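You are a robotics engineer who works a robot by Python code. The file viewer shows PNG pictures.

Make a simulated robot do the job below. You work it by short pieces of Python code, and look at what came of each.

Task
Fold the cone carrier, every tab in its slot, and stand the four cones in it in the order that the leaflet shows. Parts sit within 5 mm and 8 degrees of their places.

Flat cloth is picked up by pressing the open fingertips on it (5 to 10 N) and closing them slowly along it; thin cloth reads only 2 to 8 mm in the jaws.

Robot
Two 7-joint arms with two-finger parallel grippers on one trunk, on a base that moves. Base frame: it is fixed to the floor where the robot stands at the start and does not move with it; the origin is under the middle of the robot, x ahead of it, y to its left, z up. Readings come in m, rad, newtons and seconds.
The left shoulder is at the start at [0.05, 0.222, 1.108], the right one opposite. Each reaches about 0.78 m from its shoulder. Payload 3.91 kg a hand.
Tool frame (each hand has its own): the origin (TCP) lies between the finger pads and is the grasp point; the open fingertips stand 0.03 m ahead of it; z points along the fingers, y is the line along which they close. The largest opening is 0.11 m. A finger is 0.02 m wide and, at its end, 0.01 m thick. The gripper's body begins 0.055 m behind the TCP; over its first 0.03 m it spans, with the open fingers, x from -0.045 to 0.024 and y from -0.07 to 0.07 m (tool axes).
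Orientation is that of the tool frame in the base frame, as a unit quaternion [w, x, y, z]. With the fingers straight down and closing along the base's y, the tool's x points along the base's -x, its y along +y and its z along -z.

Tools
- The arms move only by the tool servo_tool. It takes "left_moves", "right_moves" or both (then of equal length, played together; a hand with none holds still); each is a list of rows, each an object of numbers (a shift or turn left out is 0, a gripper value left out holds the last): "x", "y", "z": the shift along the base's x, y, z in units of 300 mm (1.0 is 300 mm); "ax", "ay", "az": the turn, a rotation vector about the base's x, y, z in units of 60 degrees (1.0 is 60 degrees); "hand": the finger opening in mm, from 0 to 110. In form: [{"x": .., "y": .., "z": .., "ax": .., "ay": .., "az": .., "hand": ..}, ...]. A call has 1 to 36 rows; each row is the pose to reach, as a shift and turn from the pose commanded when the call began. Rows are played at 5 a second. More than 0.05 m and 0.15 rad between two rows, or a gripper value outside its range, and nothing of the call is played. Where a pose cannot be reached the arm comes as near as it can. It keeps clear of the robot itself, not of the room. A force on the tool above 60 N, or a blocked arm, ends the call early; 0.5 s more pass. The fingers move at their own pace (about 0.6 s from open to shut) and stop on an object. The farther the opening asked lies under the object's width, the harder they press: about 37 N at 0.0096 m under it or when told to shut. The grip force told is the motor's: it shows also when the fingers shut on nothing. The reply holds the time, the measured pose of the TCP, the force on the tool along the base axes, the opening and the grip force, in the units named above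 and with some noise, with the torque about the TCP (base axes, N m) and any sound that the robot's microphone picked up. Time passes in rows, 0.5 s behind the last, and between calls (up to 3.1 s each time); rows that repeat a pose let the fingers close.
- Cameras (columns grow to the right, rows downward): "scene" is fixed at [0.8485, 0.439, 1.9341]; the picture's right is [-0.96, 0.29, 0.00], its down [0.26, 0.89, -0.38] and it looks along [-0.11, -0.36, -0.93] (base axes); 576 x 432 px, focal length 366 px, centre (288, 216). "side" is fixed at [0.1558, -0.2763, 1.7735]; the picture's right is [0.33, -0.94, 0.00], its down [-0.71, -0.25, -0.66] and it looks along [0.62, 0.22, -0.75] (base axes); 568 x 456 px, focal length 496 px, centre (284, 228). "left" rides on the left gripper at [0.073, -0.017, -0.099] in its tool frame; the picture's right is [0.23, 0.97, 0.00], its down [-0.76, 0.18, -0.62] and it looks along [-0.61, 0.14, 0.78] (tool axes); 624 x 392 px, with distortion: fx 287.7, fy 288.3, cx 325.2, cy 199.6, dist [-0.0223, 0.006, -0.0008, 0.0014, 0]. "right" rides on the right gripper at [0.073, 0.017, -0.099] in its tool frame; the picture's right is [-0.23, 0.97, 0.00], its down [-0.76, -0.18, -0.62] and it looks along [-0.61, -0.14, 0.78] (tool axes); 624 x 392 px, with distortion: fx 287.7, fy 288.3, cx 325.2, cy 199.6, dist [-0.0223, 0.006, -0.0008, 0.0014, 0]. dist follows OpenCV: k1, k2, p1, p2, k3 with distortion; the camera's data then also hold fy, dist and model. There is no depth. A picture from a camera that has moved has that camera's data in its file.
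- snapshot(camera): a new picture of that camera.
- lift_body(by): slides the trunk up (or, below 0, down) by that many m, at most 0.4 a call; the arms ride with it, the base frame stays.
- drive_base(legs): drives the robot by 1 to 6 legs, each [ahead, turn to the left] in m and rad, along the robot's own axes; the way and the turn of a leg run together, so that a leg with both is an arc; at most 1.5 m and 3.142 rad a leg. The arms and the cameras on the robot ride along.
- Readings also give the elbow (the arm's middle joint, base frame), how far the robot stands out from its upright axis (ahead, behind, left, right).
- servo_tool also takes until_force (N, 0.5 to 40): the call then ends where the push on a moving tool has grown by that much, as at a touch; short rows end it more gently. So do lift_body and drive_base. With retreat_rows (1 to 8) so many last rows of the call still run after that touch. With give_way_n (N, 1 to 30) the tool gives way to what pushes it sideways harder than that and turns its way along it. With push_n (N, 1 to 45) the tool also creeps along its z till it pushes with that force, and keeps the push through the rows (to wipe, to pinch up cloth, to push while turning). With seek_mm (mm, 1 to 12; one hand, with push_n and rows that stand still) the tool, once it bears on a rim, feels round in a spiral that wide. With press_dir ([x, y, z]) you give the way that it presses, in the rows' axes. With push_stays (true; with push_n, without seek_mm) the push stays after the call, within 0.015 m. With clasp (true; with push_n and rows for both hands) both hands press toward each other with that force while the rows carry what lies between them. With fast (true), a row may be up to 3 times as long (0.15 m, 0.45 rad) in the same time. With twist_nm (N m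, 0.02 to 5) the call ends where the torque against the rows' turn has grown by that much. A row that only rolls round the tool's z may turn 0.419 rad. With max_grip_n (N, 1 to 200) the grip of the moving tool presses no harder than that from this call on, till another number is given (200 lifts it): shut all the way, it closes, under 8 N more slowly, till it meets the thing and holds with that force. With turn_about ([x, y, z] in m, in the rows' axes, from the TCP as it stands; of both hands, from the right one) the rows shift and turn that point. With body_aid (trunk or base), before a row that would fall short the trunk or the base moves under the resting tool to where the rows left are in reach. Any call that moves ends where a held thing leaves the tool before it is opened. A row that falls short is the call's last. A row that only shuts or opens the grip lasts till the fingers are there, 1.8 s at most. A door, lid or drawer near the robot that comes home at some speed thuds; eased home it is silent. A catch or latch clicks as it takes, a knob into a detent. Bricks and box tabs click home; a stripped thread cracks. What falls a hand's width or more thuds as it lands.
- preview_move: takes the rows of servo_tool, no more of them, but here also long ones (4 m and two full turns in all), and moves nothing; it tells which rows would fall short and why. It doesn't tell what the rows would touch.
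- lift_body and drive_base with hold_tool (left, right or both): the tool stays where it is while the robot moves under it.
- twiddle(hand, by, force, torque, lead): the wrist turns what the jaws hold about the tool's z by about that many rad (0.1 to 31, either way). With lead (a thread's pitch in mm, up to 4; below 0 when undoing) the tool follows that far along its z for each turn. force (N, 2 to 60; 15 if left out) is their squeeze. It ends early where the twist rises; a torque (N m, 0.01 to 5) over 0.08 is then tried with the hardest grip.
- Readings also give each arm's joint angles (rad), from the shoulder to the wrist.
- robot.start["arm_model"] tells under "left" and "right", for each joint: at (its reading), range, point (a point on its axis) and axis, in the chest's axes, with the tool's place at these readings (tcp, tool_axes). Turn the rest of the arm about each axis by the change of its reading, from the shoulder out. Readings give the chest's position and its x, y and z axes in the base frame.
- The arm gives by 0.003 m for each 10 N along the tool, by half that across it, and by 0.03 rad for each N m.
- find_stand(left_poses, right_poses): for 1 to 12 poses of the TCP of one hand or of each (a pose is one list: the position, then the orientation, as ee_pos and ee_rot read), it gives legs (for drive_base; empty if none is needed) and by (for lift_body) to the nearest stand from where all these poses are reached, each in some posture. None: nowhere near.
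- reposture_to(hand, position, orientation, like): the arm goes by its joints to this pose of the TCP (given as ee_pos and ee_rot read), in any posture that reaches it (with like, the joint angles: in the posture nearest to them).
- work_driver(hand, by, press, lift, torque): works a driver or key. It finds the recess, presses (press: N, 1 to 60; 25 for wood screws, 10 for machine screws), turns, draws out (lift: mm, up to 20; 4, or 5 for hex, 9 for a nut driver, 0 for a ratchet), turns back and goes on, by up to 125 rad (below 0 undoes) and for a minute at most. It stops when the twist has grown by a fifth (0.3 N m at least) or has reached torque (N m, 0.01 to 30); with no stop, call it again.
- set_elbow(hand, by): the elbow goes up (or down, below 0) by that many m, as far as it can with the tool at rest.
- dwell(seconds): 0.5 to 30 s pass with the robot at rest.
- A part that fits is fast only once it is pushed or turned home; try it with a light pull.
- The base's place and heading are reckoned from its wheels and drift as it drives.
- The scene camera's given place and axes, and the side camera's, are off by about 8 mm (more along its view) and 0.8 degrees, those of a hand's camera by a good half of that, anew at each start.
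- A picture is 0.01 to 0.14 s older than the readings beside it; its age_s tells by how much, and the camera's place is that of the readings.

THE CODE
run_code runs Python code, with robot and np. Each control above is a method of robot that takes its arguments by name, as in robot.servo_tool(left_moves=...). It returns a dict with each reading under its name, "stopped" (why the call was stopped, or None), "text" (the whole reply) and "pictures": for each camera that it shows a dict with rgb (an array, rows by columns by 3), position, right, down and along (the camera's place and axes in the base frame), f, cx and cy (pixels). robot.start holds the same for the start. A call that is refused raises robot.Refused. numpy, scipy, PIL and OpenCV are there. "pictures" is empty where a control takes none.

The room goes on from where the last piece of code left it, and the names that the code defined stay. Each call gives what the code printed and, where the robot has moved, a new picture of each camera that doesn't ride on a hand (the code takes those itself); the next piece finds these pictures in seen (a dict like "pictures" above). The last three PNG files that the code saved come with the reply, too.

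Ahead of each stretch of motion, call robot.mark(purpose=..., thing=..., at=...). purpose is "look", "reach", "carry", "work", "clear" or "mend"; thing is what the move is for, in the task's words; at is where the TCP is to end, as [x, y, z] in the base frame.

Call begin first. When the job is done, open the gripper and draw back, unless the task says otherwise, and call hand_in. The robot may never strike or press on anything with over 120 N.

Request:
begin()

```text
The code runs in /workdir/runs/start0.
t: 0.0
left_ee_pos: [0.3923, 0.1858, 1.1152]
left_ee_rot: [-0.001, 0.0, 1.0, 0.001]
left_contact_force: [1.0, 0.0, -0.2]
left_moment: [0.01, -0.01, -0.03]
left_finger_gap: 0.1101
left_gripper_force: 0.0
left_joint angles: [1.85, 0.759, -1.253, 1.791, 1.909, -2.011, 1.143]
left_elbow: [0.268, 0.4139, 1.175]
right_ee_pos: [0.3147, -0.1322, 1.1323]
right_ee_rot: [0.0, 0.0, 1.0, 0.001]
right_contact_force: [0.0, 0.2, -1.4]
right_moment: [0.01, 0.02, -0.01]
right_finger_gap: 0.1099
right_gripper_force: 0.1
right_joint angles: [1.876, 0.646, -1.127, 1.988, -1.045, 2.011, -1.62]
right_elbow: [0.2842, -0.387, 1.1897]
trunk travel left (down, up): [-0.35, 0.132]
robot x, y, heading: [0.0026, 0.0041, -0.004]
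stands out: [0.438, 0.293, 0.482, 0.455]
chest position: [-0.0001, -0.0004, 1.1083]
chest axes: [[1.0, 0.0, 0.0], [0.0, 1.0, 0.0], [0.0, 0.0, 1.0]]
at 0 s; pictures: scene, side
```

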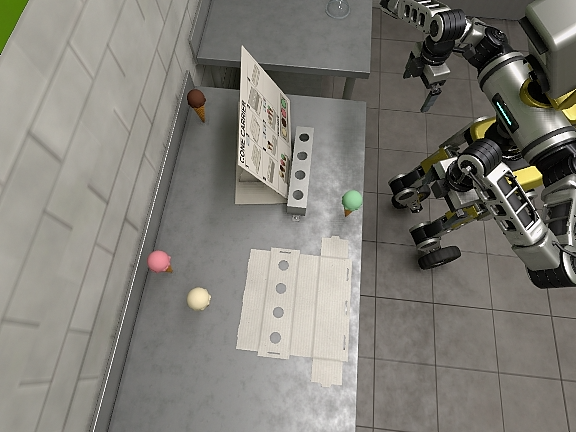

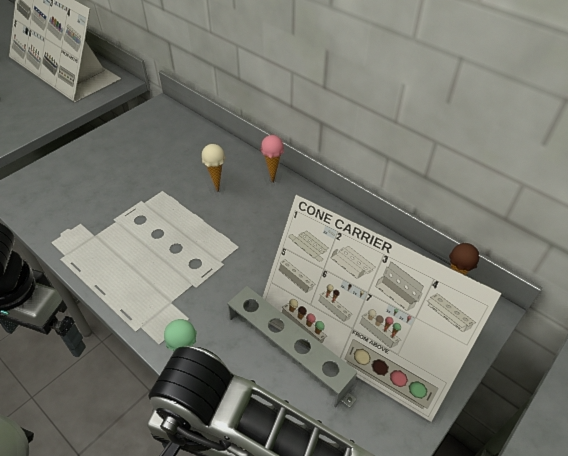

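```python
import numpy as np, cv2
from PIL import Image
print(robot.start.keys())
for k,v in robot.start.items():
    if k not in ('pictures','text'): print(k, v)
P=robot.start['pictures']
for c in P:
    print(c,{k:v for k,v in P[c].items() if k!='rgb'})
def up(img,box,s,name):
    x0,y0,x1,y1=box
    im=Image.fromarray(img[y0:y1,x0:x1]).resize(((x1-x0)*s,(y1-y0)*s),Image.LANCZOS)
    im.save(name)
up(P['side']['rgb'],(220,180,520,430),4,'a.png')
up(P['side']['rgb'],(30,120,300,380),4,'b.png')
up(P['scene']['rgb'],(130,180,380,400),4,'c.png')
```

```text
dict_keys(['stopped', 'text', 't', 'left_ee_pos', 'left_ee_rot', 'left_contact_force', 'left_moment', 'left_finger_gap', 'left_gripper_force', 'left_joint angles', 'left_elbow', 'right_ee_pos', 'right_ee_rot', 'right_contact_force', 'right_moment', 'right_finger_gap', 'right_gripper_force', 'right_joint angles', 'right_elbow', 'trunk travel left (down, up)', 'robot x, y, heading', 'stands out', 'chest position', 'chest axes', 'pictures', 'arm_model'])
stopped None
t 0.0
left_ee_pos [0.3923, 0.1858, 1.1152]
left_ee_rot [-0.001, 0.0, 1.0, 0.001]
left_contact_force [1.0, 0.0, -0.2]
left_moment [0.01, -0.01, -0.03]
left_finger_gap 0.1101
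left_gripper_force 0.0
left_joint angles [1.85, 0.759, -1.253, 1.791, 1.909, -2.011, 1.143]
left_elbow [0.268, 0.4139, 1.175]
right_ee_pos [0.3147, -0.1322, 1.1323]
right_ee_rot [0.0, 0.0, 1.0, 0.001]
right_contact_force [0.0, 0.2, -1.4]
right_moment [0.01, 0.02, -0.01]
right_finger_gap 0.1099
right_gripper_force 0.1
right_joint angles [1.876, 0.646, -1.127, 1.988, -1.045, 2.011, -1.62]
right_elbow [0.2842, -0.387, 1.1897]
trunk travel left (down, up) [-0.35, 0.132]
robot x, y, heading [0.0026, 0.0041, -0.004]
stands out [0.438, 0.293, 0.482, 0.455]
chest position [-0.0001, -0.0004, 1.1083]
chest axes [[1.0, 0.0, 0.0], [0.0, 1.0, 0.0], [0.0, 0.0, 1.0]]
arm_model {'left': {'at': [1.85092, 0.75957, -1.2535, 1.79106, 1.90956, -2.0101, 1.14249], 'range': [[-1.15192, 2.96706], [-0.40143, 2.56563], [-2.56563, 2.56563], [0.03491, 2.51327], [-2.86234, 2.86234], [-2.00713, 2.00713], [-3.00197, 3.00197]], 'point': [[0.05, 0.1578, 0.0], [0.05, 0.2222, 0.0], [0.1122, 0.2837, 0.0179], [0.2682, 0.4134, 0.0693], [0.319, 0.348, 0.1145], [0.3928, 0.1869, 0.1978], [0.3928, 0.1869, 0.1428]], 'axis': [[0.0, -1.0, 0.0], [-0.2765, 0.0, 0.961], [-0.6969, -0.6886, -0.2005], [0.4692, -0.2263, -0.8536], [-0.3771, 0.8227, -0.4254], [-0.9091, -0.4167, 0.0001], [0.0, 0.0001, 1.0]], 'slides': [False, False, False, False, False, False, False], 'tcp': [0.3928, 0.1869, 0.0078], 'tool_axes': [[-1.0, -0.0014, 0.0], [-0.0014, 1.0, -0.0001], [0.0, -0.0001, -1.0]]}, 'right': {'at': [1.8771, 0.64595, -1.12713, 1.98845, -1.04598, 2.00992, -1.62019], 'range': [[-1.15192, 2.96706], [-0.40143, 2.56563], [-2.56563, 2.56563], [0.03491, 2.51327], [-2.86234, 2.86234], [-2.00713, 2.00713], [-3.00197, 3.00197]], 'point': [[0.05, -0.1578, 0.0], [0.05, -0.2222, 0.0], [0.118, -0.276, 0.0215], [0.2844, -0.387, 0.0831], [0.3057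, -0.3088, 0.1315], [0.3149, -0.1319, 0.2149], [0.3148, -0.1319, 0.1599]], 'axis': [[0.0, -1.0, 0.0], [0.3015, 0.0, -0.9535], [0.7614, -0.6019, 0.2407], [-0.5187, -0.3428, 0.7832], [0.0466, 0.9034, 0.4263], [-0.9987, 0.0511, 0.0008], [-0.0008, 0.0012, -1.0]], 'slides': [False, False, False, False, False, False, False], 'tcp': [0.3147, -0.1317, 0.0249], 'tool_axes': [[-1.0, 0.0017, 0.0008], [0.0017, 1.0, 0.0012], [-0.0008, 0.0012, -1.0]]}}
scene {'position': array([0.8485, 0.439 , 1.9341]), 'right': array([-0.9583,  0.2859,  0.    ]), 'down': array([ 0.2647,  0.8872, -0.3778]), 'along': array([-0.108 , -0.3621, -0.9259]), 'f': 366.0, 'cx': 288.0, 'cy': 216.0, 'age_s': 0.076}
right {'position': array([ 0.2408, -0.1141,  1.2315]), 'right': array([0.2288, 0.9734, 0.0014]), 'down': array([ 0.7609, -0.1798,  0.6235]), 'along': array([ 0.6072, -0.1416, -0.7819]), 'f': 287.7, 'cx': 325.2, 'cy': 199.6, 'fy': 288.3, 'dist': array([-0.0223,  0.006 , -0.0008,  0.0014,  0.    ]), 'model': 'radial', 'age_s': 0.027}
left {'position': array([0.321 , 0.1698, 1.2129]), 'right': array([-2.274e-01,  9.738e-01, -7.000e-04]), 'down': array([0.7616, 0.1783, 0.6231]), 'along': array([ 0.6069,  0.1412, -0.7822]), 'f': 287.7, 'cx': 325.2, 'cy': 199.6, 'fy': 288.3, 'dist': array([-0.0223,  0.006 , -0.0008,  0.0014,  0.    ]), 'model': 'radial', 'age_s': 0.032}
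side {'position': array([ 0.1558, -0.2763,  1.7735]), 'right': array([ 0.3314, -0.9435,  0.    ]), 'down': array([-0.7103, -0.2495, -0.6583]), 'along': array([ 0.6211,  0.2181, -0.7528]), 'f': 495.8, 'cx': 284.0, 'cy': 228.0, 'age_s': 0.102}
at 0 s; pictures: a.png, b.png, c.png
```

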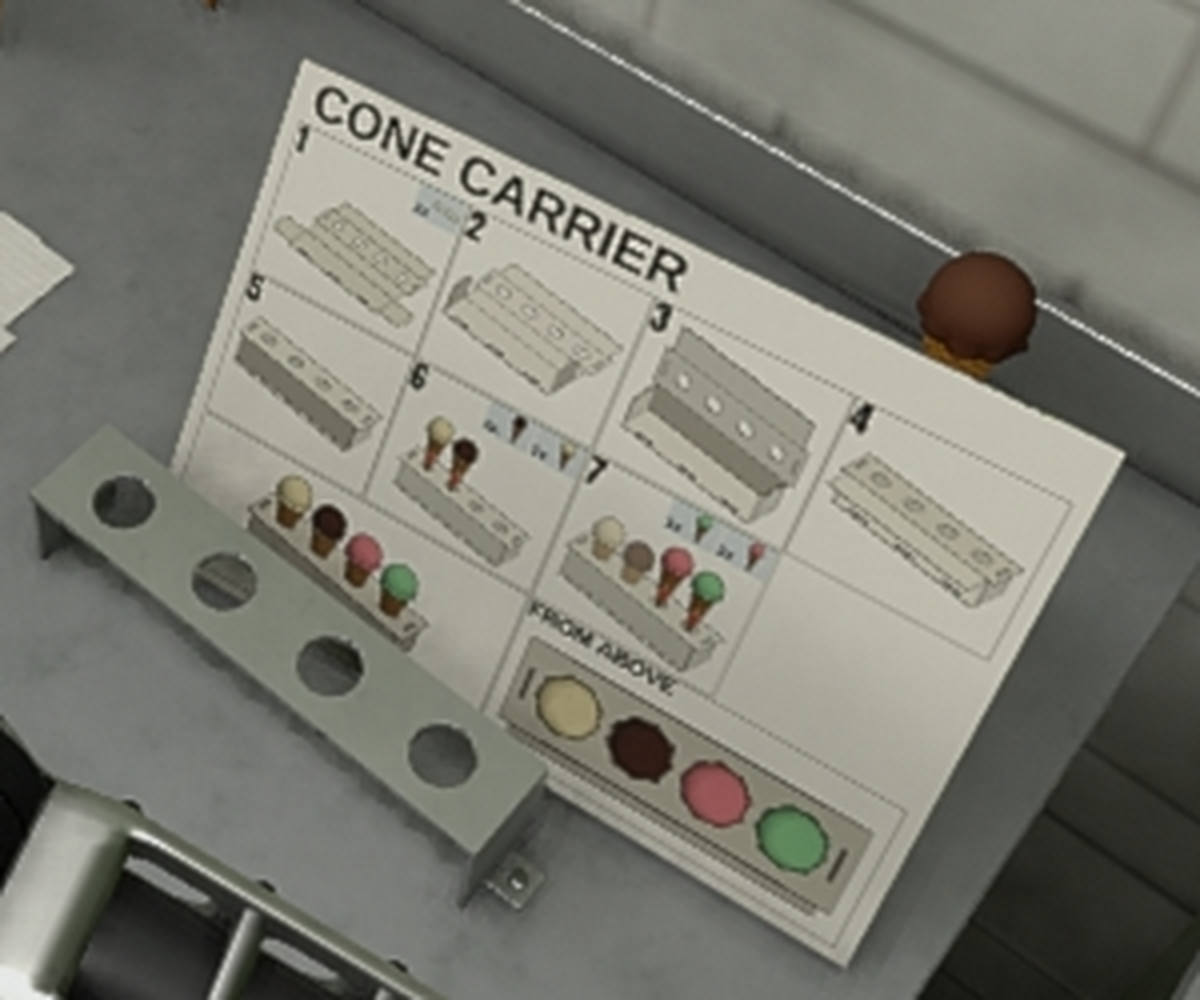

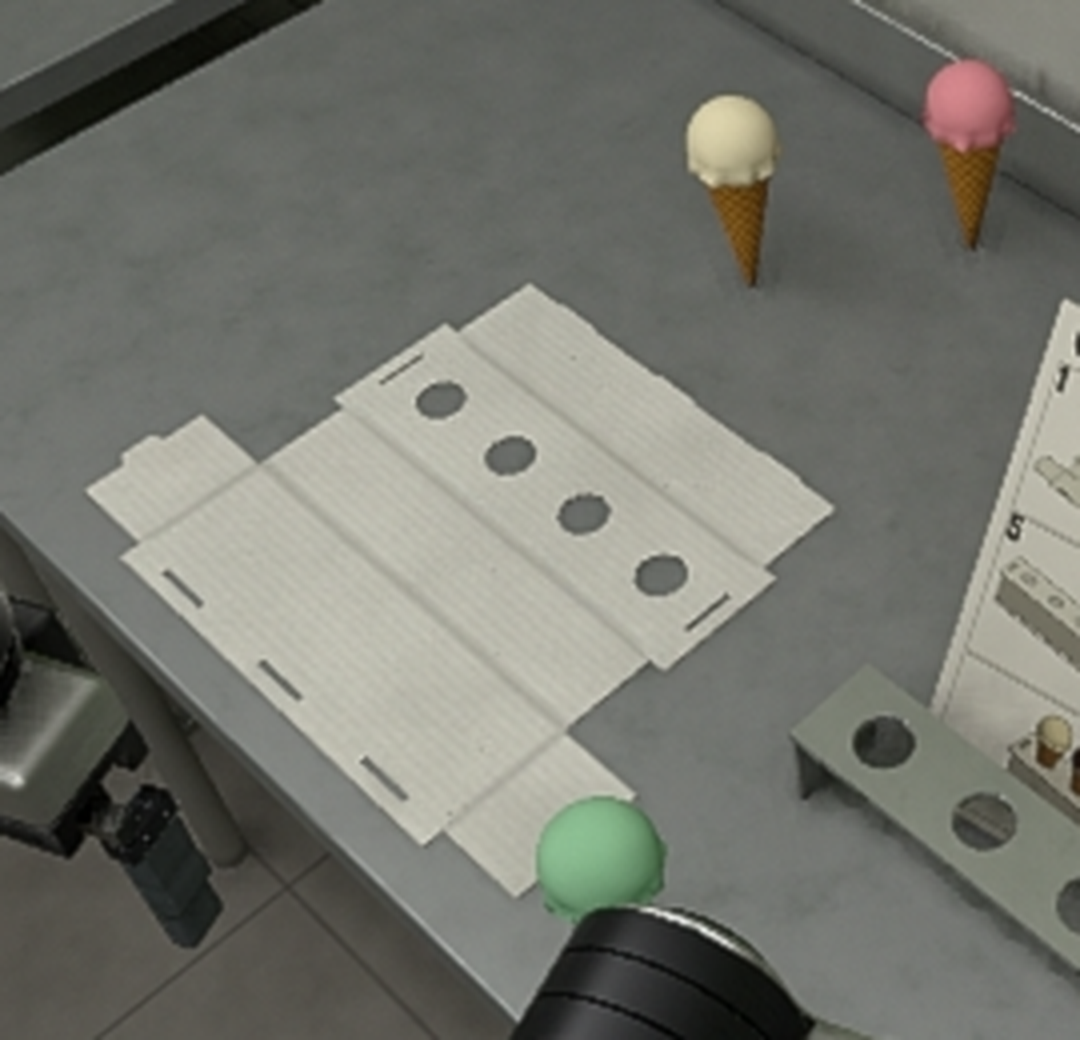

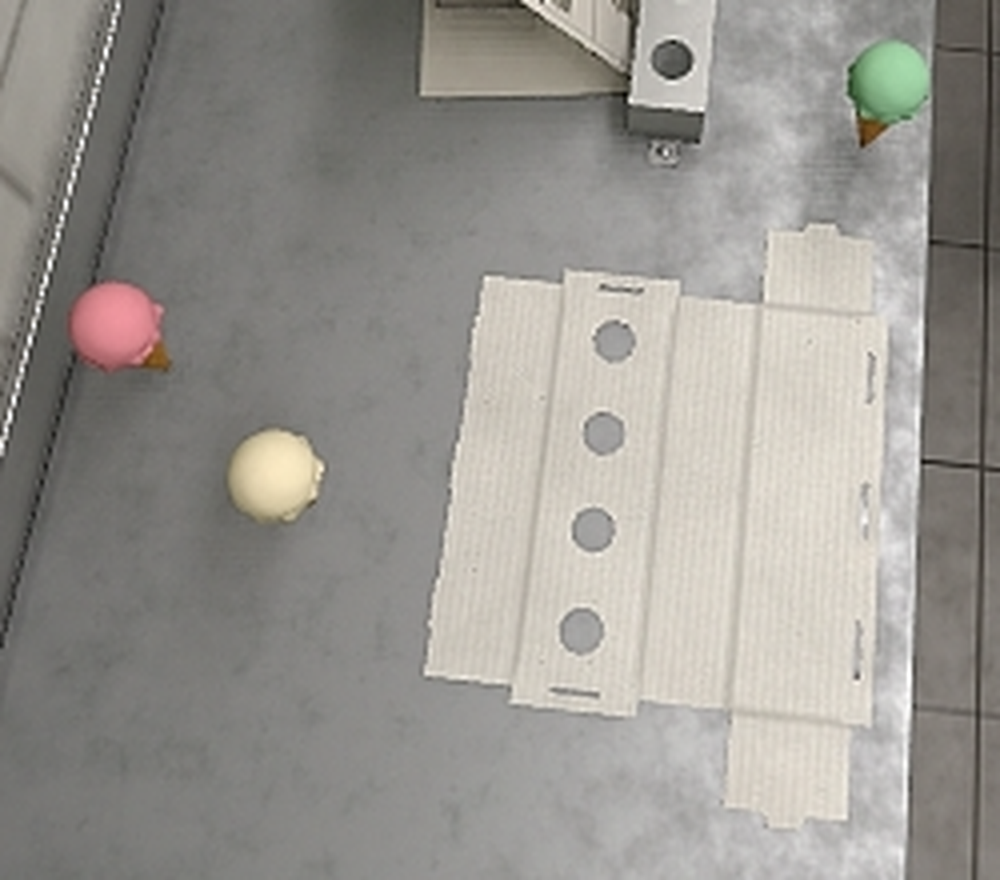

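```python
L=robot.snapshot(camera='left'); R=robot.snapshot(camera='right')
print(L.keys()); 
l=L['pictures']['left']; r=R['pictures']['right']
up(l['rgb'],(0,0,624,392),2,'a.png')
up(r['rgb'],(0,0,624,392),2,'b.png')
up(P['scene']['rgb'],(150,20,380,240),5,'c.png')
```

```text
dict_keys(['stopped', 'text', 'taken', 'pictures'])
at 0 s; pictures: a.png, b.png, c.png
```

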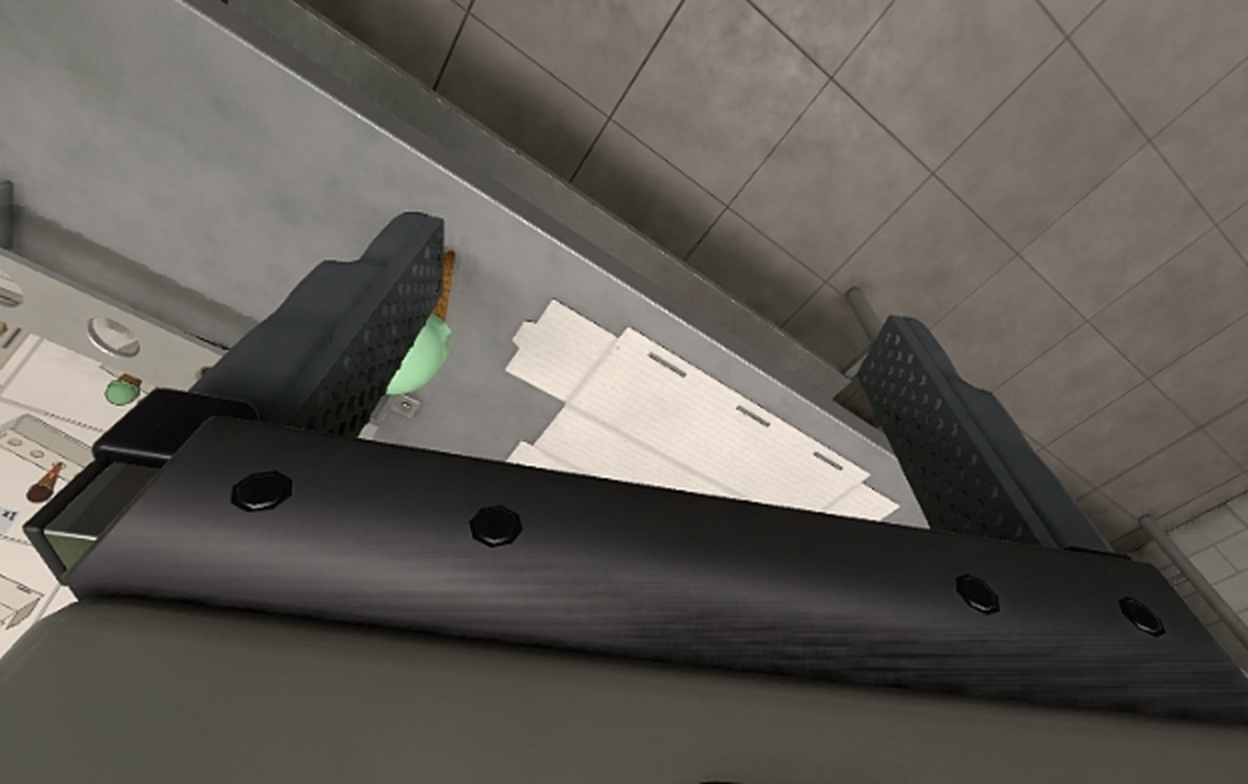

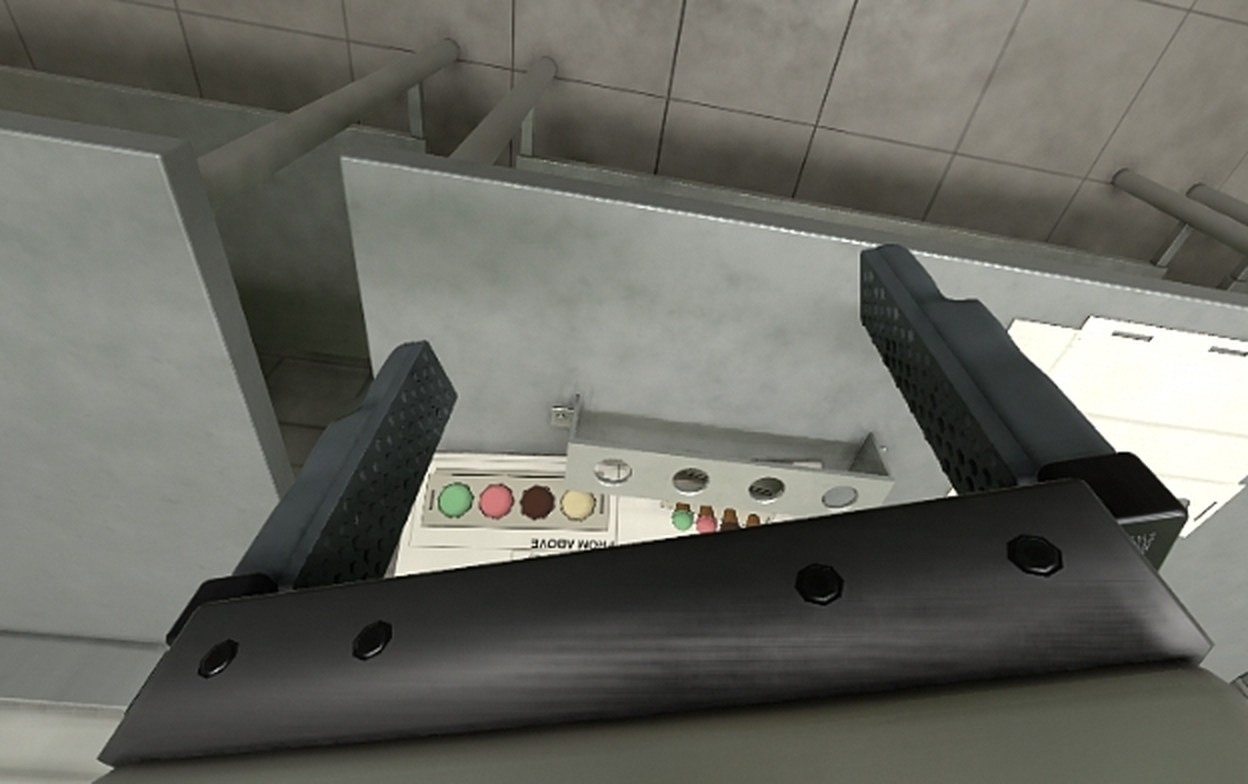

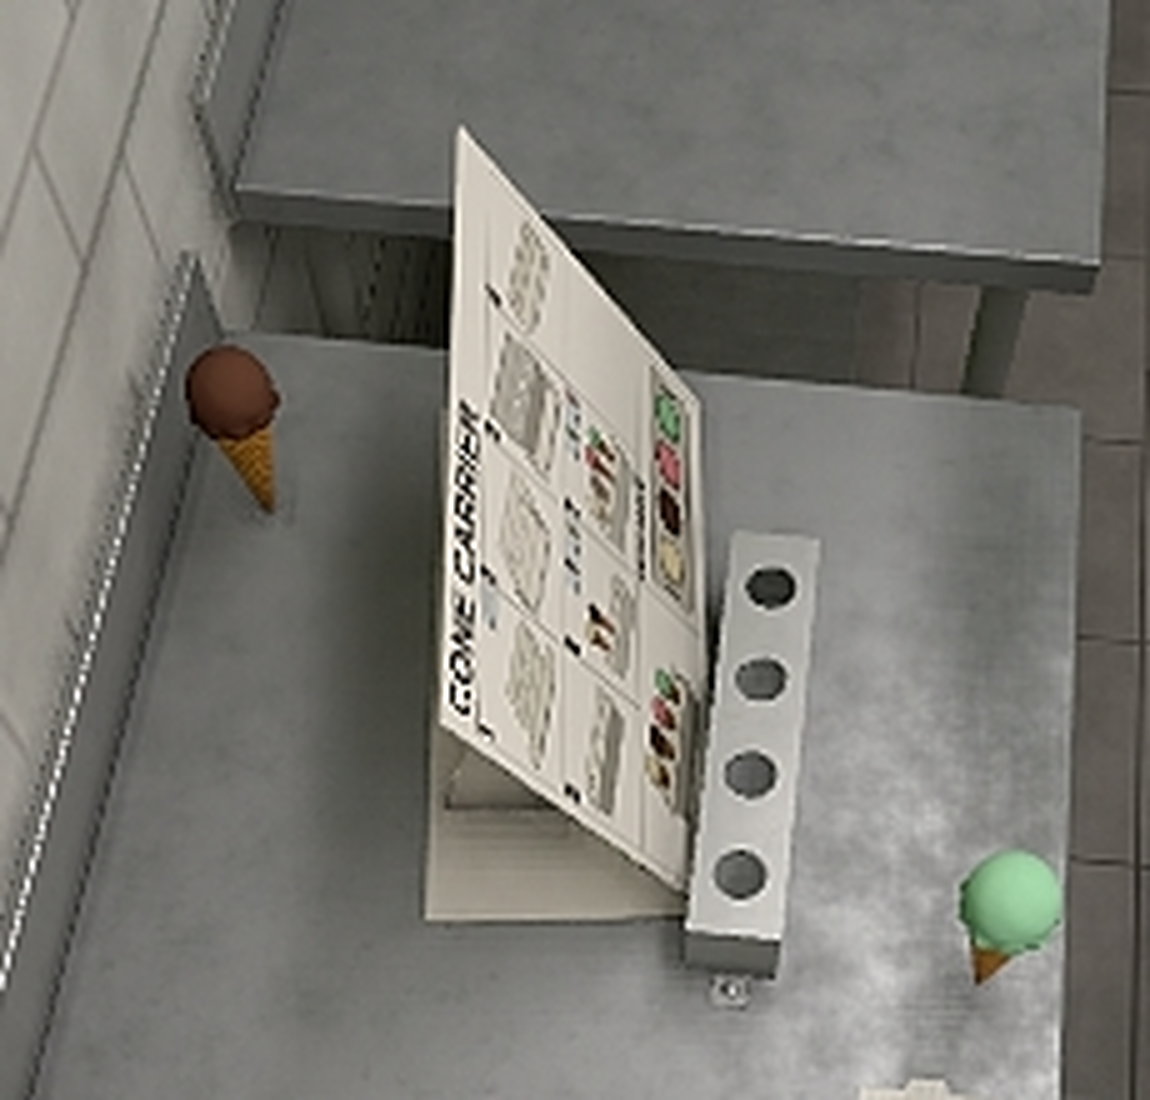

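```python
def multi(cam,n=8):
    ims=[robot.snapshot(camera=cam)['pictures'][cam] for i in range(n)]
    d=dict(ims[-1]); d['rgb']=np.mean([i['rgb'].astype(float) for i in ims],0).round().astype(np.uint8)
    return d
SD=multi('side'); SC=multi('scene')
def upc(img,box,s):
    x0,y0,x1,y1=box
    return cv2.resize(img[y0:y1,x0:x1],None,fx=s,fy=s,interpolation=cv2.INTER_CUBIC)
Image.fromarray(upc(SD['rgb'],(190,125,300,210),10)).save('a.png')
Image.fromarray(upc(SD['rgb'],(280,200,400,300),10)).save('b.png')
Image.fromarray(upc(SD['rgb'],(360,240,490,350),9)).save('c.png')
```

```text
at 0 s; pictures: a.png, b.png, c.png
```

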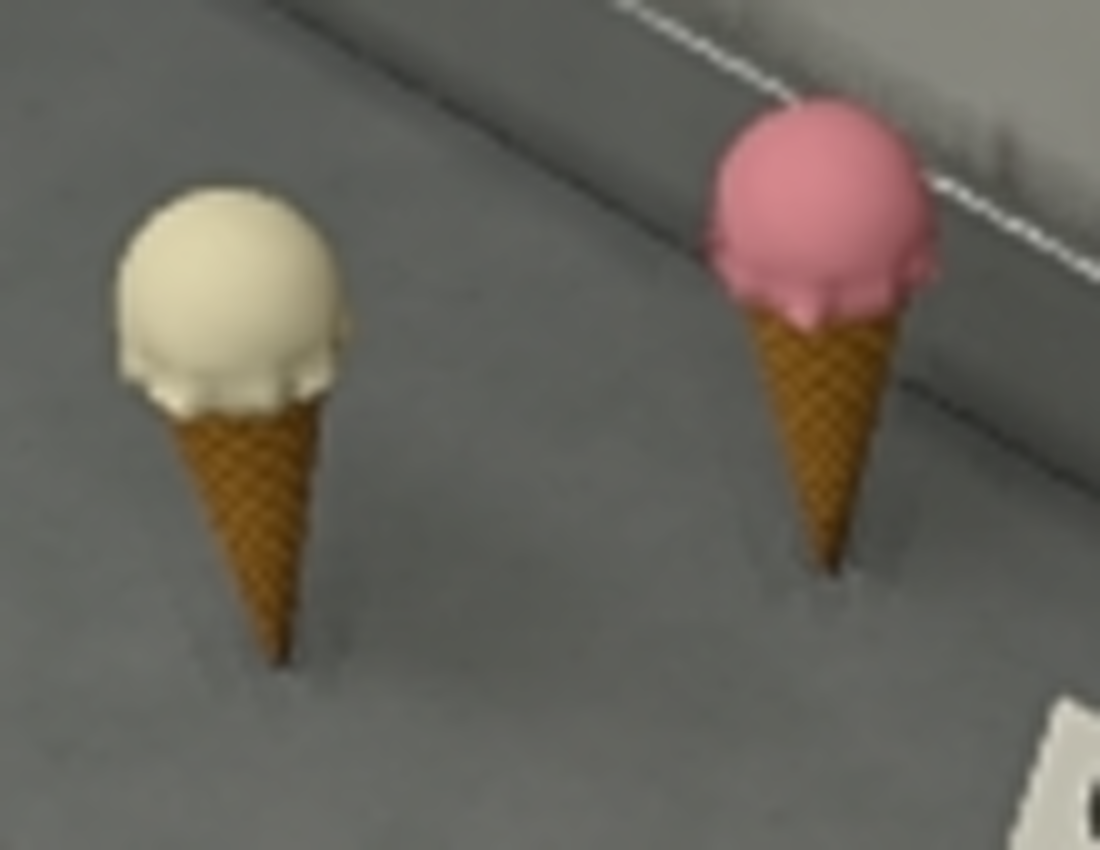

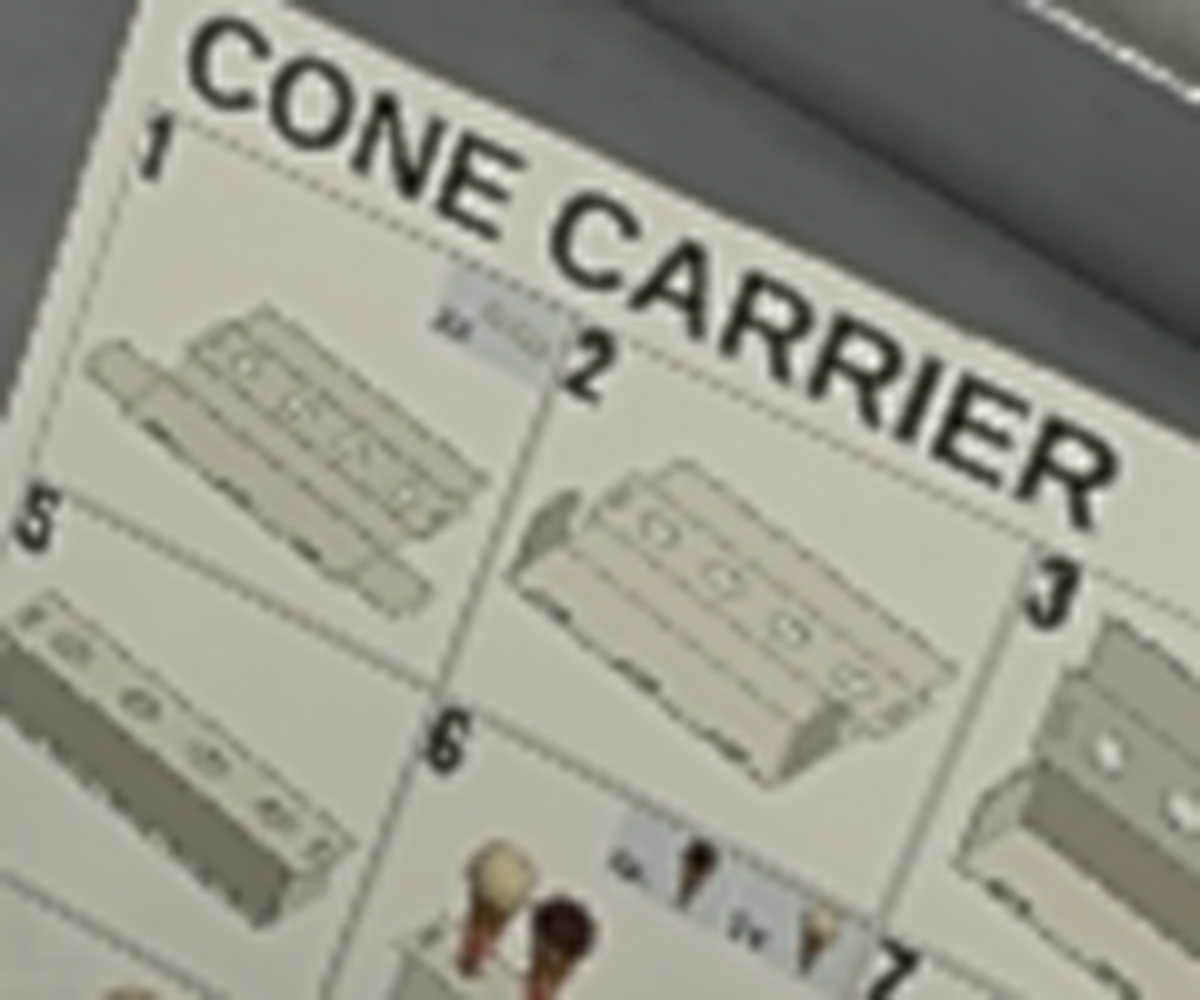

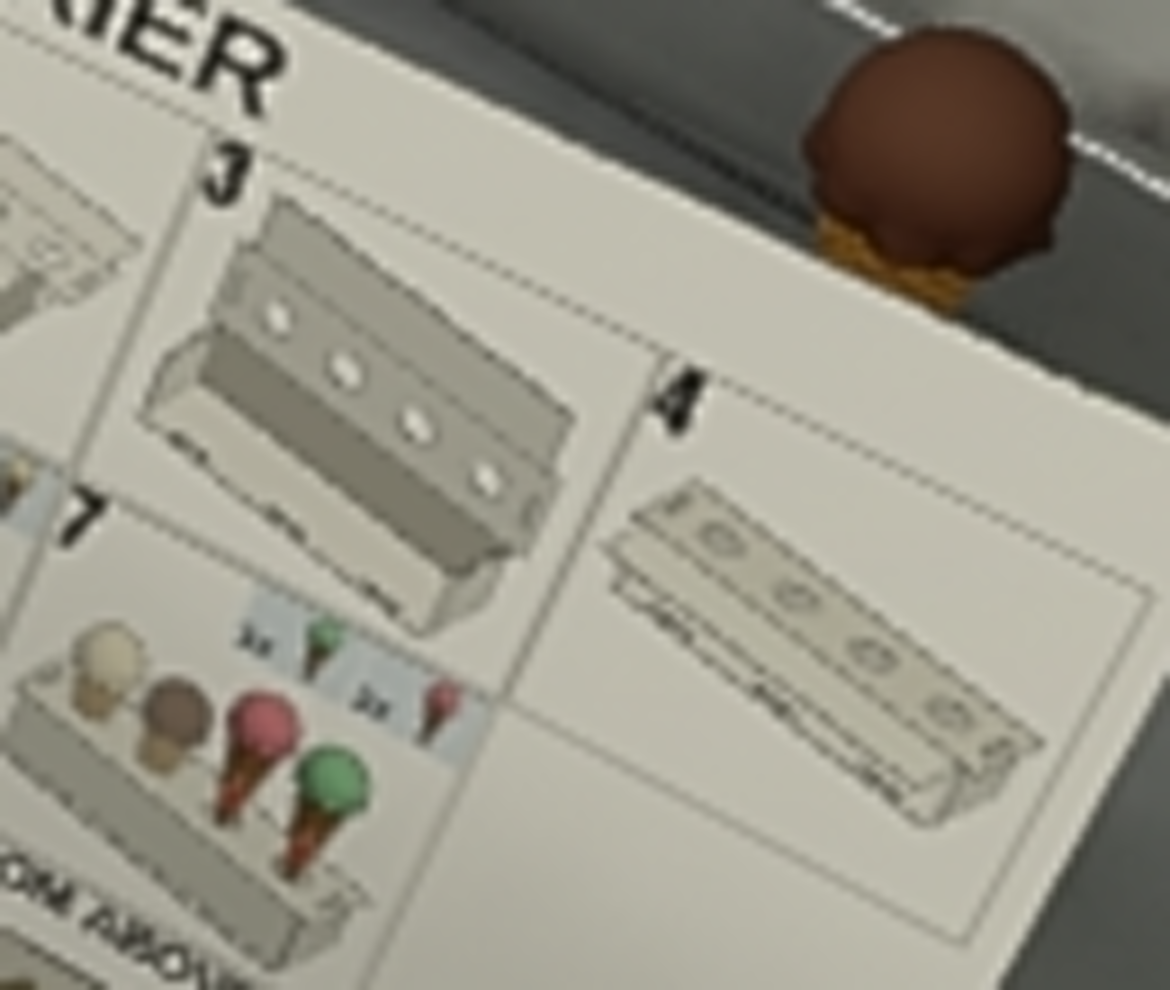

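```python
def ray(c,u,v):
    f=c['f']; fy=c.get('fy',f)
    if 'dist' in c and c['dist'] is not None:
        K=np.array([[f,0,c['cx']],[0,fy,c['cy']],[0,0,1.]])
        x,y=cv2.undistortPoints(np.array([[[u,v]]],float),K,np.array(c['dist'],float))[0,0]
    else: x,y=(u-c['cx'])/f,(v-c['cy'])/fy
    d=np.array(c['along'])+x*np.array(c['right'])+y*np.array(c['down'])
    return np.array(c['position'],float),d/np.linalg.norm(d)
def proj(c,X):
    X=np.atleast_2d(np.array(X,float))-np.array(c['position'])
    p=np.stack([X@c['right'],X@c['down'],X@c['along']],1)
    f=c['f']; fy=c.get('fy',f)
    x,y=p[:,0]/p[:,2],p[:,1]/p[:,2]
    if 'dist' in c and c['dist'] is not None:
        k1,k2,p1,p2,k3=c['dist']; r2=x*x+y*y; k=1+k1*r2+k2*r2*r2+k3*r2**3
        x,y=x*k+2*p1*x*y+p2*(r2+2*x*x), y*k+p1*(r2+2*y*y)+2*p2*x*y
    return np.stack([c['cx']+f*x,c['cy']+fy*y],1)
def tri(obs):
    A=np.zeros((3,3));b=np.zeros(3);rs=[]
    for c,u,v in obs:
        o,d=ray(c,u,v); M=np.eye(3)-np.outer(d,d); A+=M;b+=M@o; rs.append((o,M))
    X=np.linalg.solve(A,b)
    return X,[round(float(np.linalg.norm(M@(X-o))),4) for o,M in rs]
def onz(c,u,v,z):
    o,d=ray(c,u,v); return o+d*(z-o[2])/d[2]
np.set_printoptions(precision=4,suppress=True)
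sc=lambda x,y:(SC,130+x/4,180+y/4)
sb=lambda x,y:(SD,30+x/4,120+y/4)
pts={'h1':(sc(581,631),sb(441,400)),'h2':(sc(593,529),sb(510,455)),'h3':(sc(604,433),sb(584,513)),'h4':(sc(615,341),sb(661,574)),
'baseFL':(sc(872,725),sb(122,557)),'baseFR':(sc(888,316),sb(425,846)),'frontL':(sc(424,675),sb(530,283)),'frontR':(sc(484,276),sb(835,509)),
'van':(sc(273,475),sb(731,140)),'str':(sc(114,325),sb(969,102)),'mint':(sc(889,81),sb(601,858)),
'strtip':(sc(168,369),sb(972,250)),
'choc':((SC,150+230/5,20+389/5),(SD,220+977/4,180+305/4)),
'rack1':((SC,150+741/5,20+874/5),(SD,220+124/4,180+501/4)),'rack4':((SC,150+771/5,20+587/5),(SD,220+442/4,180+755/4)),
'leafTL':((SC,150+440/5,20+722/5),(SD,220+304/4,180+60/4)),'leafTR':((SC,150+461/5,20+126/5),(SD,220+1125/4,180+455/4)),'leafBR':((SC,150+700/5,20+398/5),(SD,220+846/4,180+967/4))}
for k,o in pts.items(): print(k,*tri(o))
```

```text
h1 [0.8575 0.362  0.8106] [0.0074, 0.0074]
h2 [0.8291 0.295  0.8126] [0.0074, 0.0074]
h3 [0.8016 0.2284 0.8132] [0.007, 0.007]
h4 [0.7736 0.1619 0.8146] [0.0067, 0.0067]
baseFL [0.6773 0.4811 0.8099] [0.0053, 0.0053]
baseFR [0.5626 0.2023 0.8138] [0.0049, 0.0049]
frontL [0.9739 0.3591 0.8114] [0.008, 0.008]
frontR [0.8577 0.0821 0.8132] [0.0082, 0.0082]
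van [1.0268 0.2168 0.9382] [0.0078, 0.0078]
str [1.1118 0.0847 0.9407] [0.0083, 0.0083]
mint [0.5311 0.0588 0.9391] [0.0039, 0.0039]
strtip [1.1124 0.0842 0.8075] [0.0093, 0.0093]
choc [ 0.8997 -0.43    0.9492] [0.0121, 0.0121]
rack1 [ 0.6698 -0.028   0.882 ] [0.0062, 0.0062]
rack4 [ 0.5871 -0.2254  0.8854] [0.0069, 0.0069]
leafTL [ 0.8296 -0.0719  1.0753] [0.0077, 0.0077]
leafTR [ 0.7177 -0.4713  1.0828] [0.0093, 0.0093]
leafBR [ 0.5742 -0.4315  0.8327] [0.0082, 0.0082]
at 0 s; pictures: none, as the robot has not moved
```

```python
def rect(c,org,ex,ey,z,xr,yr,ppm):
    # image x -> ex, image y -> ey
    xs=np.arange(xr[0],xr[1],1/ppm); ys=np.arange(yr[0],yr[1],1/ppm)
    X,Y=np.meshgrid(xs,ys)
    W=np.array([org[0],org[1],z])+X[...,None]*np.array([ex[0],ex[1],0])+Y[...,None]*np.array([ey[0],ey[1],0])
    uv=proj(c,W.reshape(-1,3)).reshape(X.shape+(2,)).astype(np.float32)
    return cv2.remap(c['rgb'],uv[...,0]-0.5,uv[...,1]-0.5,cv2.INTER_CUBIC)
th=np.arctan2(0.362-0.1619,0.8575-0.7736); print(np.degrees(th))
U=np.array([np.cos(th),np.sin(th)]); N=np.array([U[1],-U[0]])
org=np.array([0.62,0.3417])
def stretch(im,lo,hi): return np.clip((im.astype(float)-lo)/(hi-lo)*255,0,255).astype(np.uint8)
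a=rect(SC,org,-U,-N,0.812,(-0.26,0.26),(-0.36,0.06),2500)
b=rect(SD,org,-U,-N,0.812,(-0.26,0.26),(-0.36,0.06),2500)
Image.fromarray(stretch(a,90,240)).save('a.png');Image.fromarray(stretch(b,70,215)).save('b.png')
Image.fromarray(upc(l['rgb'],(240,140,460,270),6)).save('c.png')
```

```text
67.2521658206638
at 0 s; pictures: a.png, b.png, c.png
```

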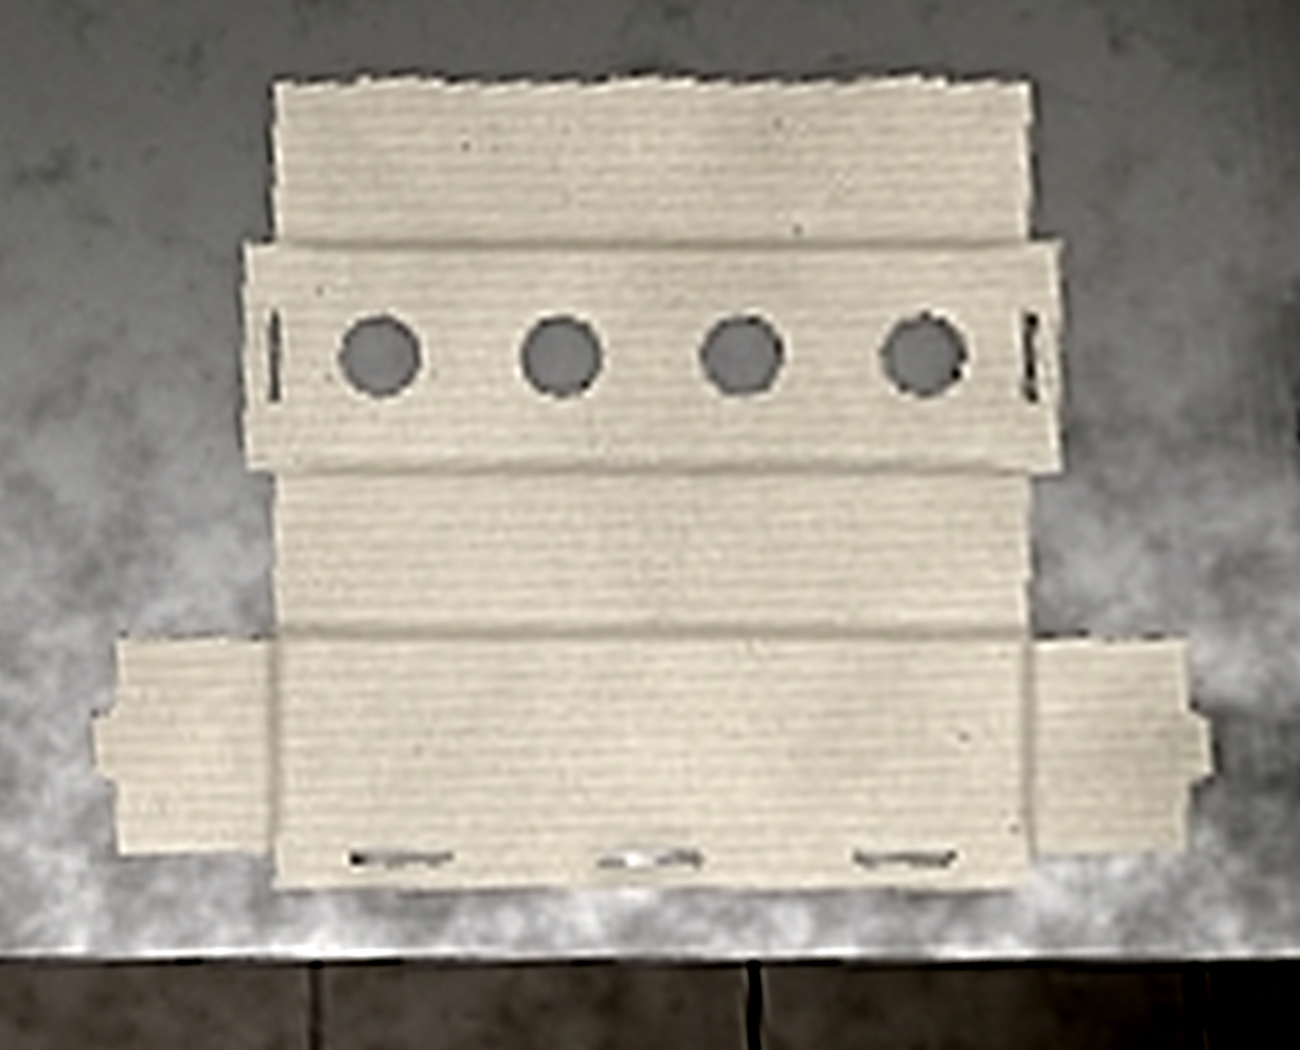

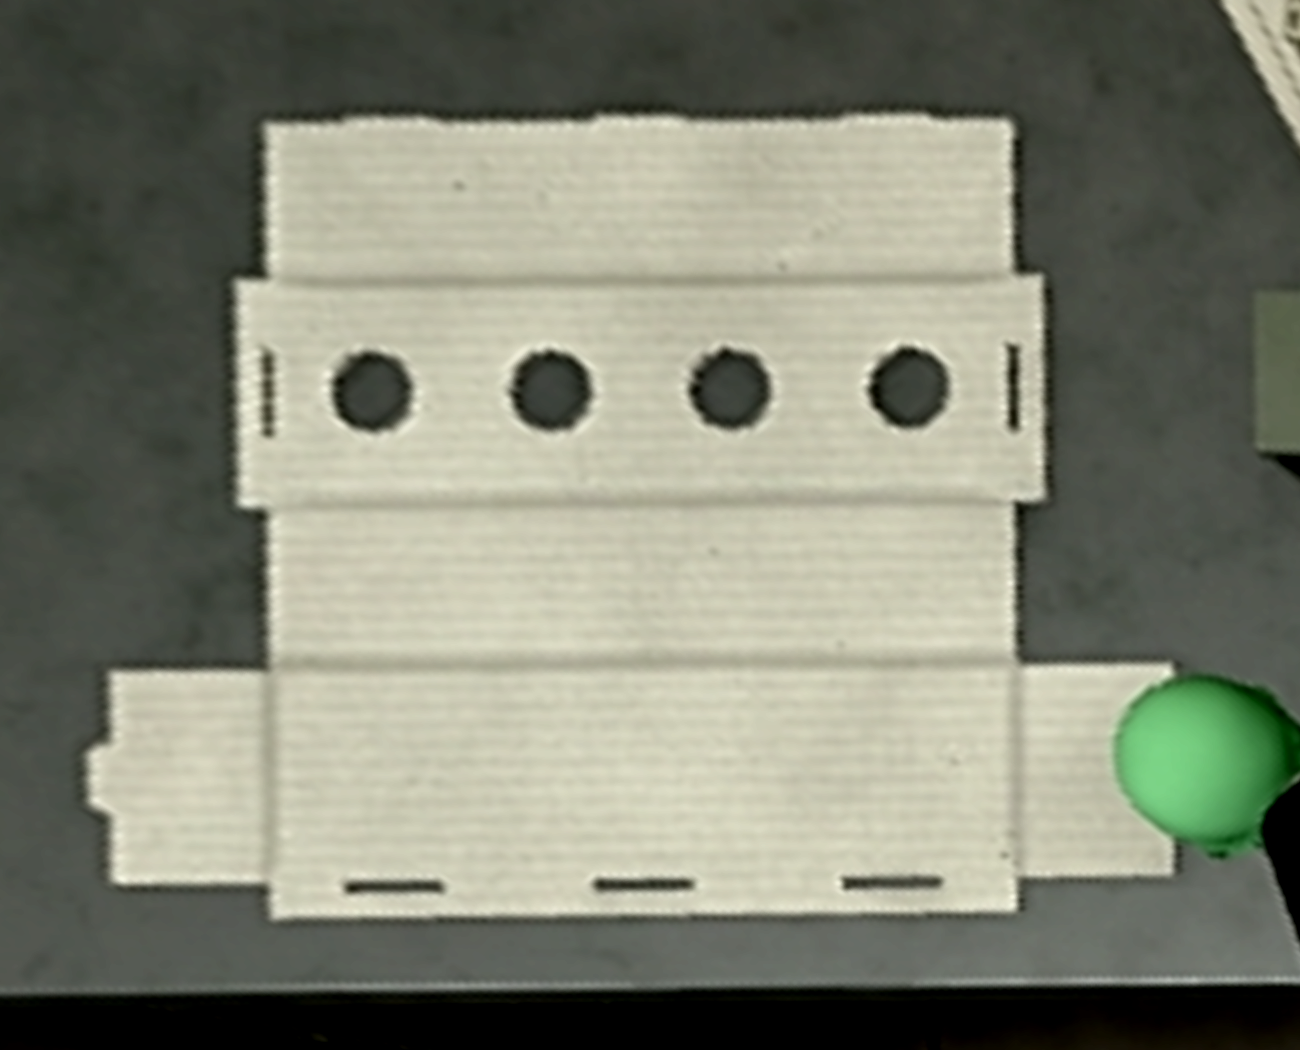

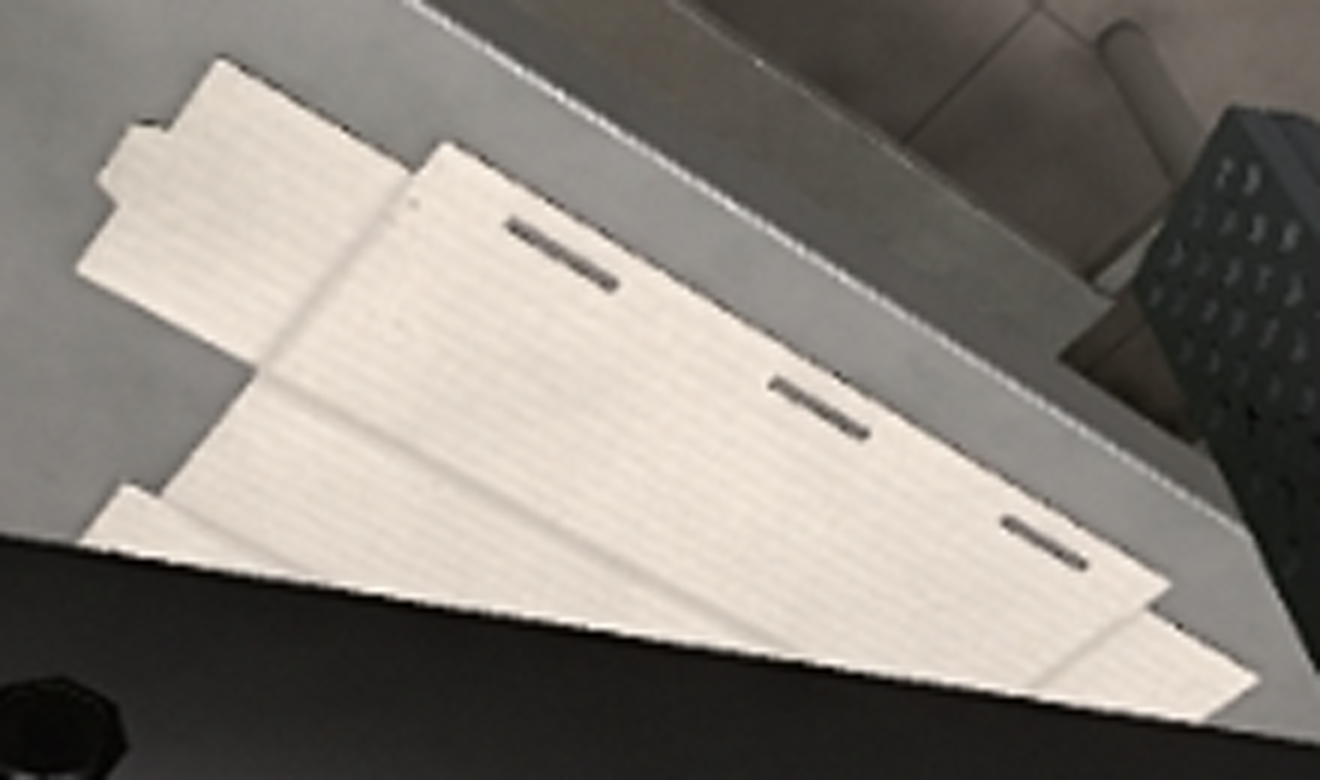

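```python
from scipy.spatial.transform import Rotation as Rot, Slerp
def q2R(q): return Rot.from_quat([q[1],q[2],q[3],q[0]]).as_matrix()
def R2q(R):
    x,y,z,w=Rot.from_matrix(R).as_quat(); return [w,x,y,z]
def rv(axis,deg): a=np.array(axis,float); return Rot.from_rotvec(a/np.linalg.norm(a)*np.radians(deg)).as_matrix()
def frame(z,x):
    z=np.array(z,float);z/=np.linalg.norm(z);x=np.array(x,float);x=x-z*(x@z);x/=np.linalg.norm(x)
    return np.stack([x,np.cross(z,x),z],1)
RC=np.array([[N[0],U[0],0],[N[1],U[1],0],[0,0,1.]]); OC=np.array([org[0],org[1],0.])
W=lambda p: OC+RC@np.array(p,float)
C=lambda p: RC.T@(np.array(p,float)-OC)
for k,o in pts.items(): print(k,C(tri(o)[0]))
print('wheels',onz(SC,440,258,0.07),onz(SC,405,185,0.07),onz(SC,460,254,0.07),onz(SC,418,262,0.07))
print('counter corners', C(onz(SC,150+1080/5,20+408/5,0.81)),C(onz(SC,150+225/5,20+335/5,0.81)),C(onz(SD,160,95,0.81)),C(onz(SD,0,181,0.81)))
print('wall base',C(onz(SD,190+500/10,125+140/10,0.81)))
def fs(hand,poses):
    try:
        r=robot.find_stand(**{hand+'_poses':[list(map(float,W(p)))+list(map(float,R2q(RC@Rm))) for p,Rm in poses]})
    except Exception as e: return str(e)
    return {k:v for k,v in r.items() if k!='pictures'}
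def pitchR(pitch,yaw=0,up=True):
    z=rv([0,0,1],yaw)@np.array([np.cos(np.radians(pitch)),0,-np.sin(np.radians(pitch))])
    x=rv([0,0,1],yaw)@np.array([np.sin(np.radians(pitch)),0,np.cos(np.radians(pitch))])
    return frame(z,x if up else -x)
for p in (90,75,60,45,20):
    print(p,fs('left',[((0.557,-0.603,0.93),pitchR(p))]))
Image.fromarray(upc(SC['rgb'],(350,80,576,300),5)).save('a.png')
```

```text
h1 [0.2112 0.1105 0.8106]
h2 [0.2109 0.0378 0.8126]
h3 [ 0.2113 -0.0342  0.8132]
h4 [ 0.2112 -0.1064  0.8146]
baseFL [-0.0011  0.1507  0.8099]
baseFR [ 0.0009 -0.1507  0.8138]
frontL [0.3196 0.1529 0.8114]
frontR [ 0.3196 -0.1474  0.8132]
van [0.4235 0.0422 0.9382]
str [ 0.553  -0.0468  0.9407]
mint [ 0.0274 -0.2952  0.9391]
strtip [ 0.5537 -0.0471  0.8075]
choc [ 0.5564 -0.6036  0.9492]
rack1 [ 0.1889 -0.3217  0.882 ]
rack4 [ 0.1889 -0.5357  0.8854]
leafTL [ 0.3532 -0.3004  1.0753]
leafTR [ 0.4044 -0.712   1.0828]
leafBR [ 0.2567 -0.7307  0.8327]
wheels [-0.0662  0.1668  0.07  ] [-0.0623 -0.2822  0.07  ] [-0.1768  0.177   0.07  ] [0.0535 0.1536 0.07  ]
counter corners [-0.0225 -0.7768  0.81  ] [ 0.6381 -0.7762  0.81  ] [0.5978 0.5252 0.81  ] [0.0305 0.5263 0.81  ]
wall base [0.6143 0.1581 0.81  ]
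90 {'stopped': None, 'text': 'legs: None\nby: None', 'legs': None, 'by': None}
75 {'stopped': None, 'text': 'legs: [[0.225, 0.0], [0.0, -1.571]]\nby: 0.0', 'legs': [[0.225, 0.0], [0.0, -1.571]], 'by': 0.0}
60 {'stopped': None, 'text': 'legs: [[0.225, 0.0], [0.0, -1.571]]\nby: 0.0', 'legs': [[0.225, 0.0], [0.0, -1.571]], 'by': 0.0}
45 {'stopped': None, 'text': 'legs: [[0.225, 0.0], [0.0, -1.571]]\nby: 0.0', 'legs': [[0.225, 0.0], [0.0, -1.571]], 'by': 0.0}
20 {'stopped': None, 'text': 'legs: [[0.0, -0.464], [0.1677, 0.0], [0.0, -1.107]]\nby: 0.0', 'legs': [[0.0, -0.464], [0.1677, 0.0], [0.0, -1.107]], 'by': 0.0}
at 0 s; pictures: scene, side, a.png
```

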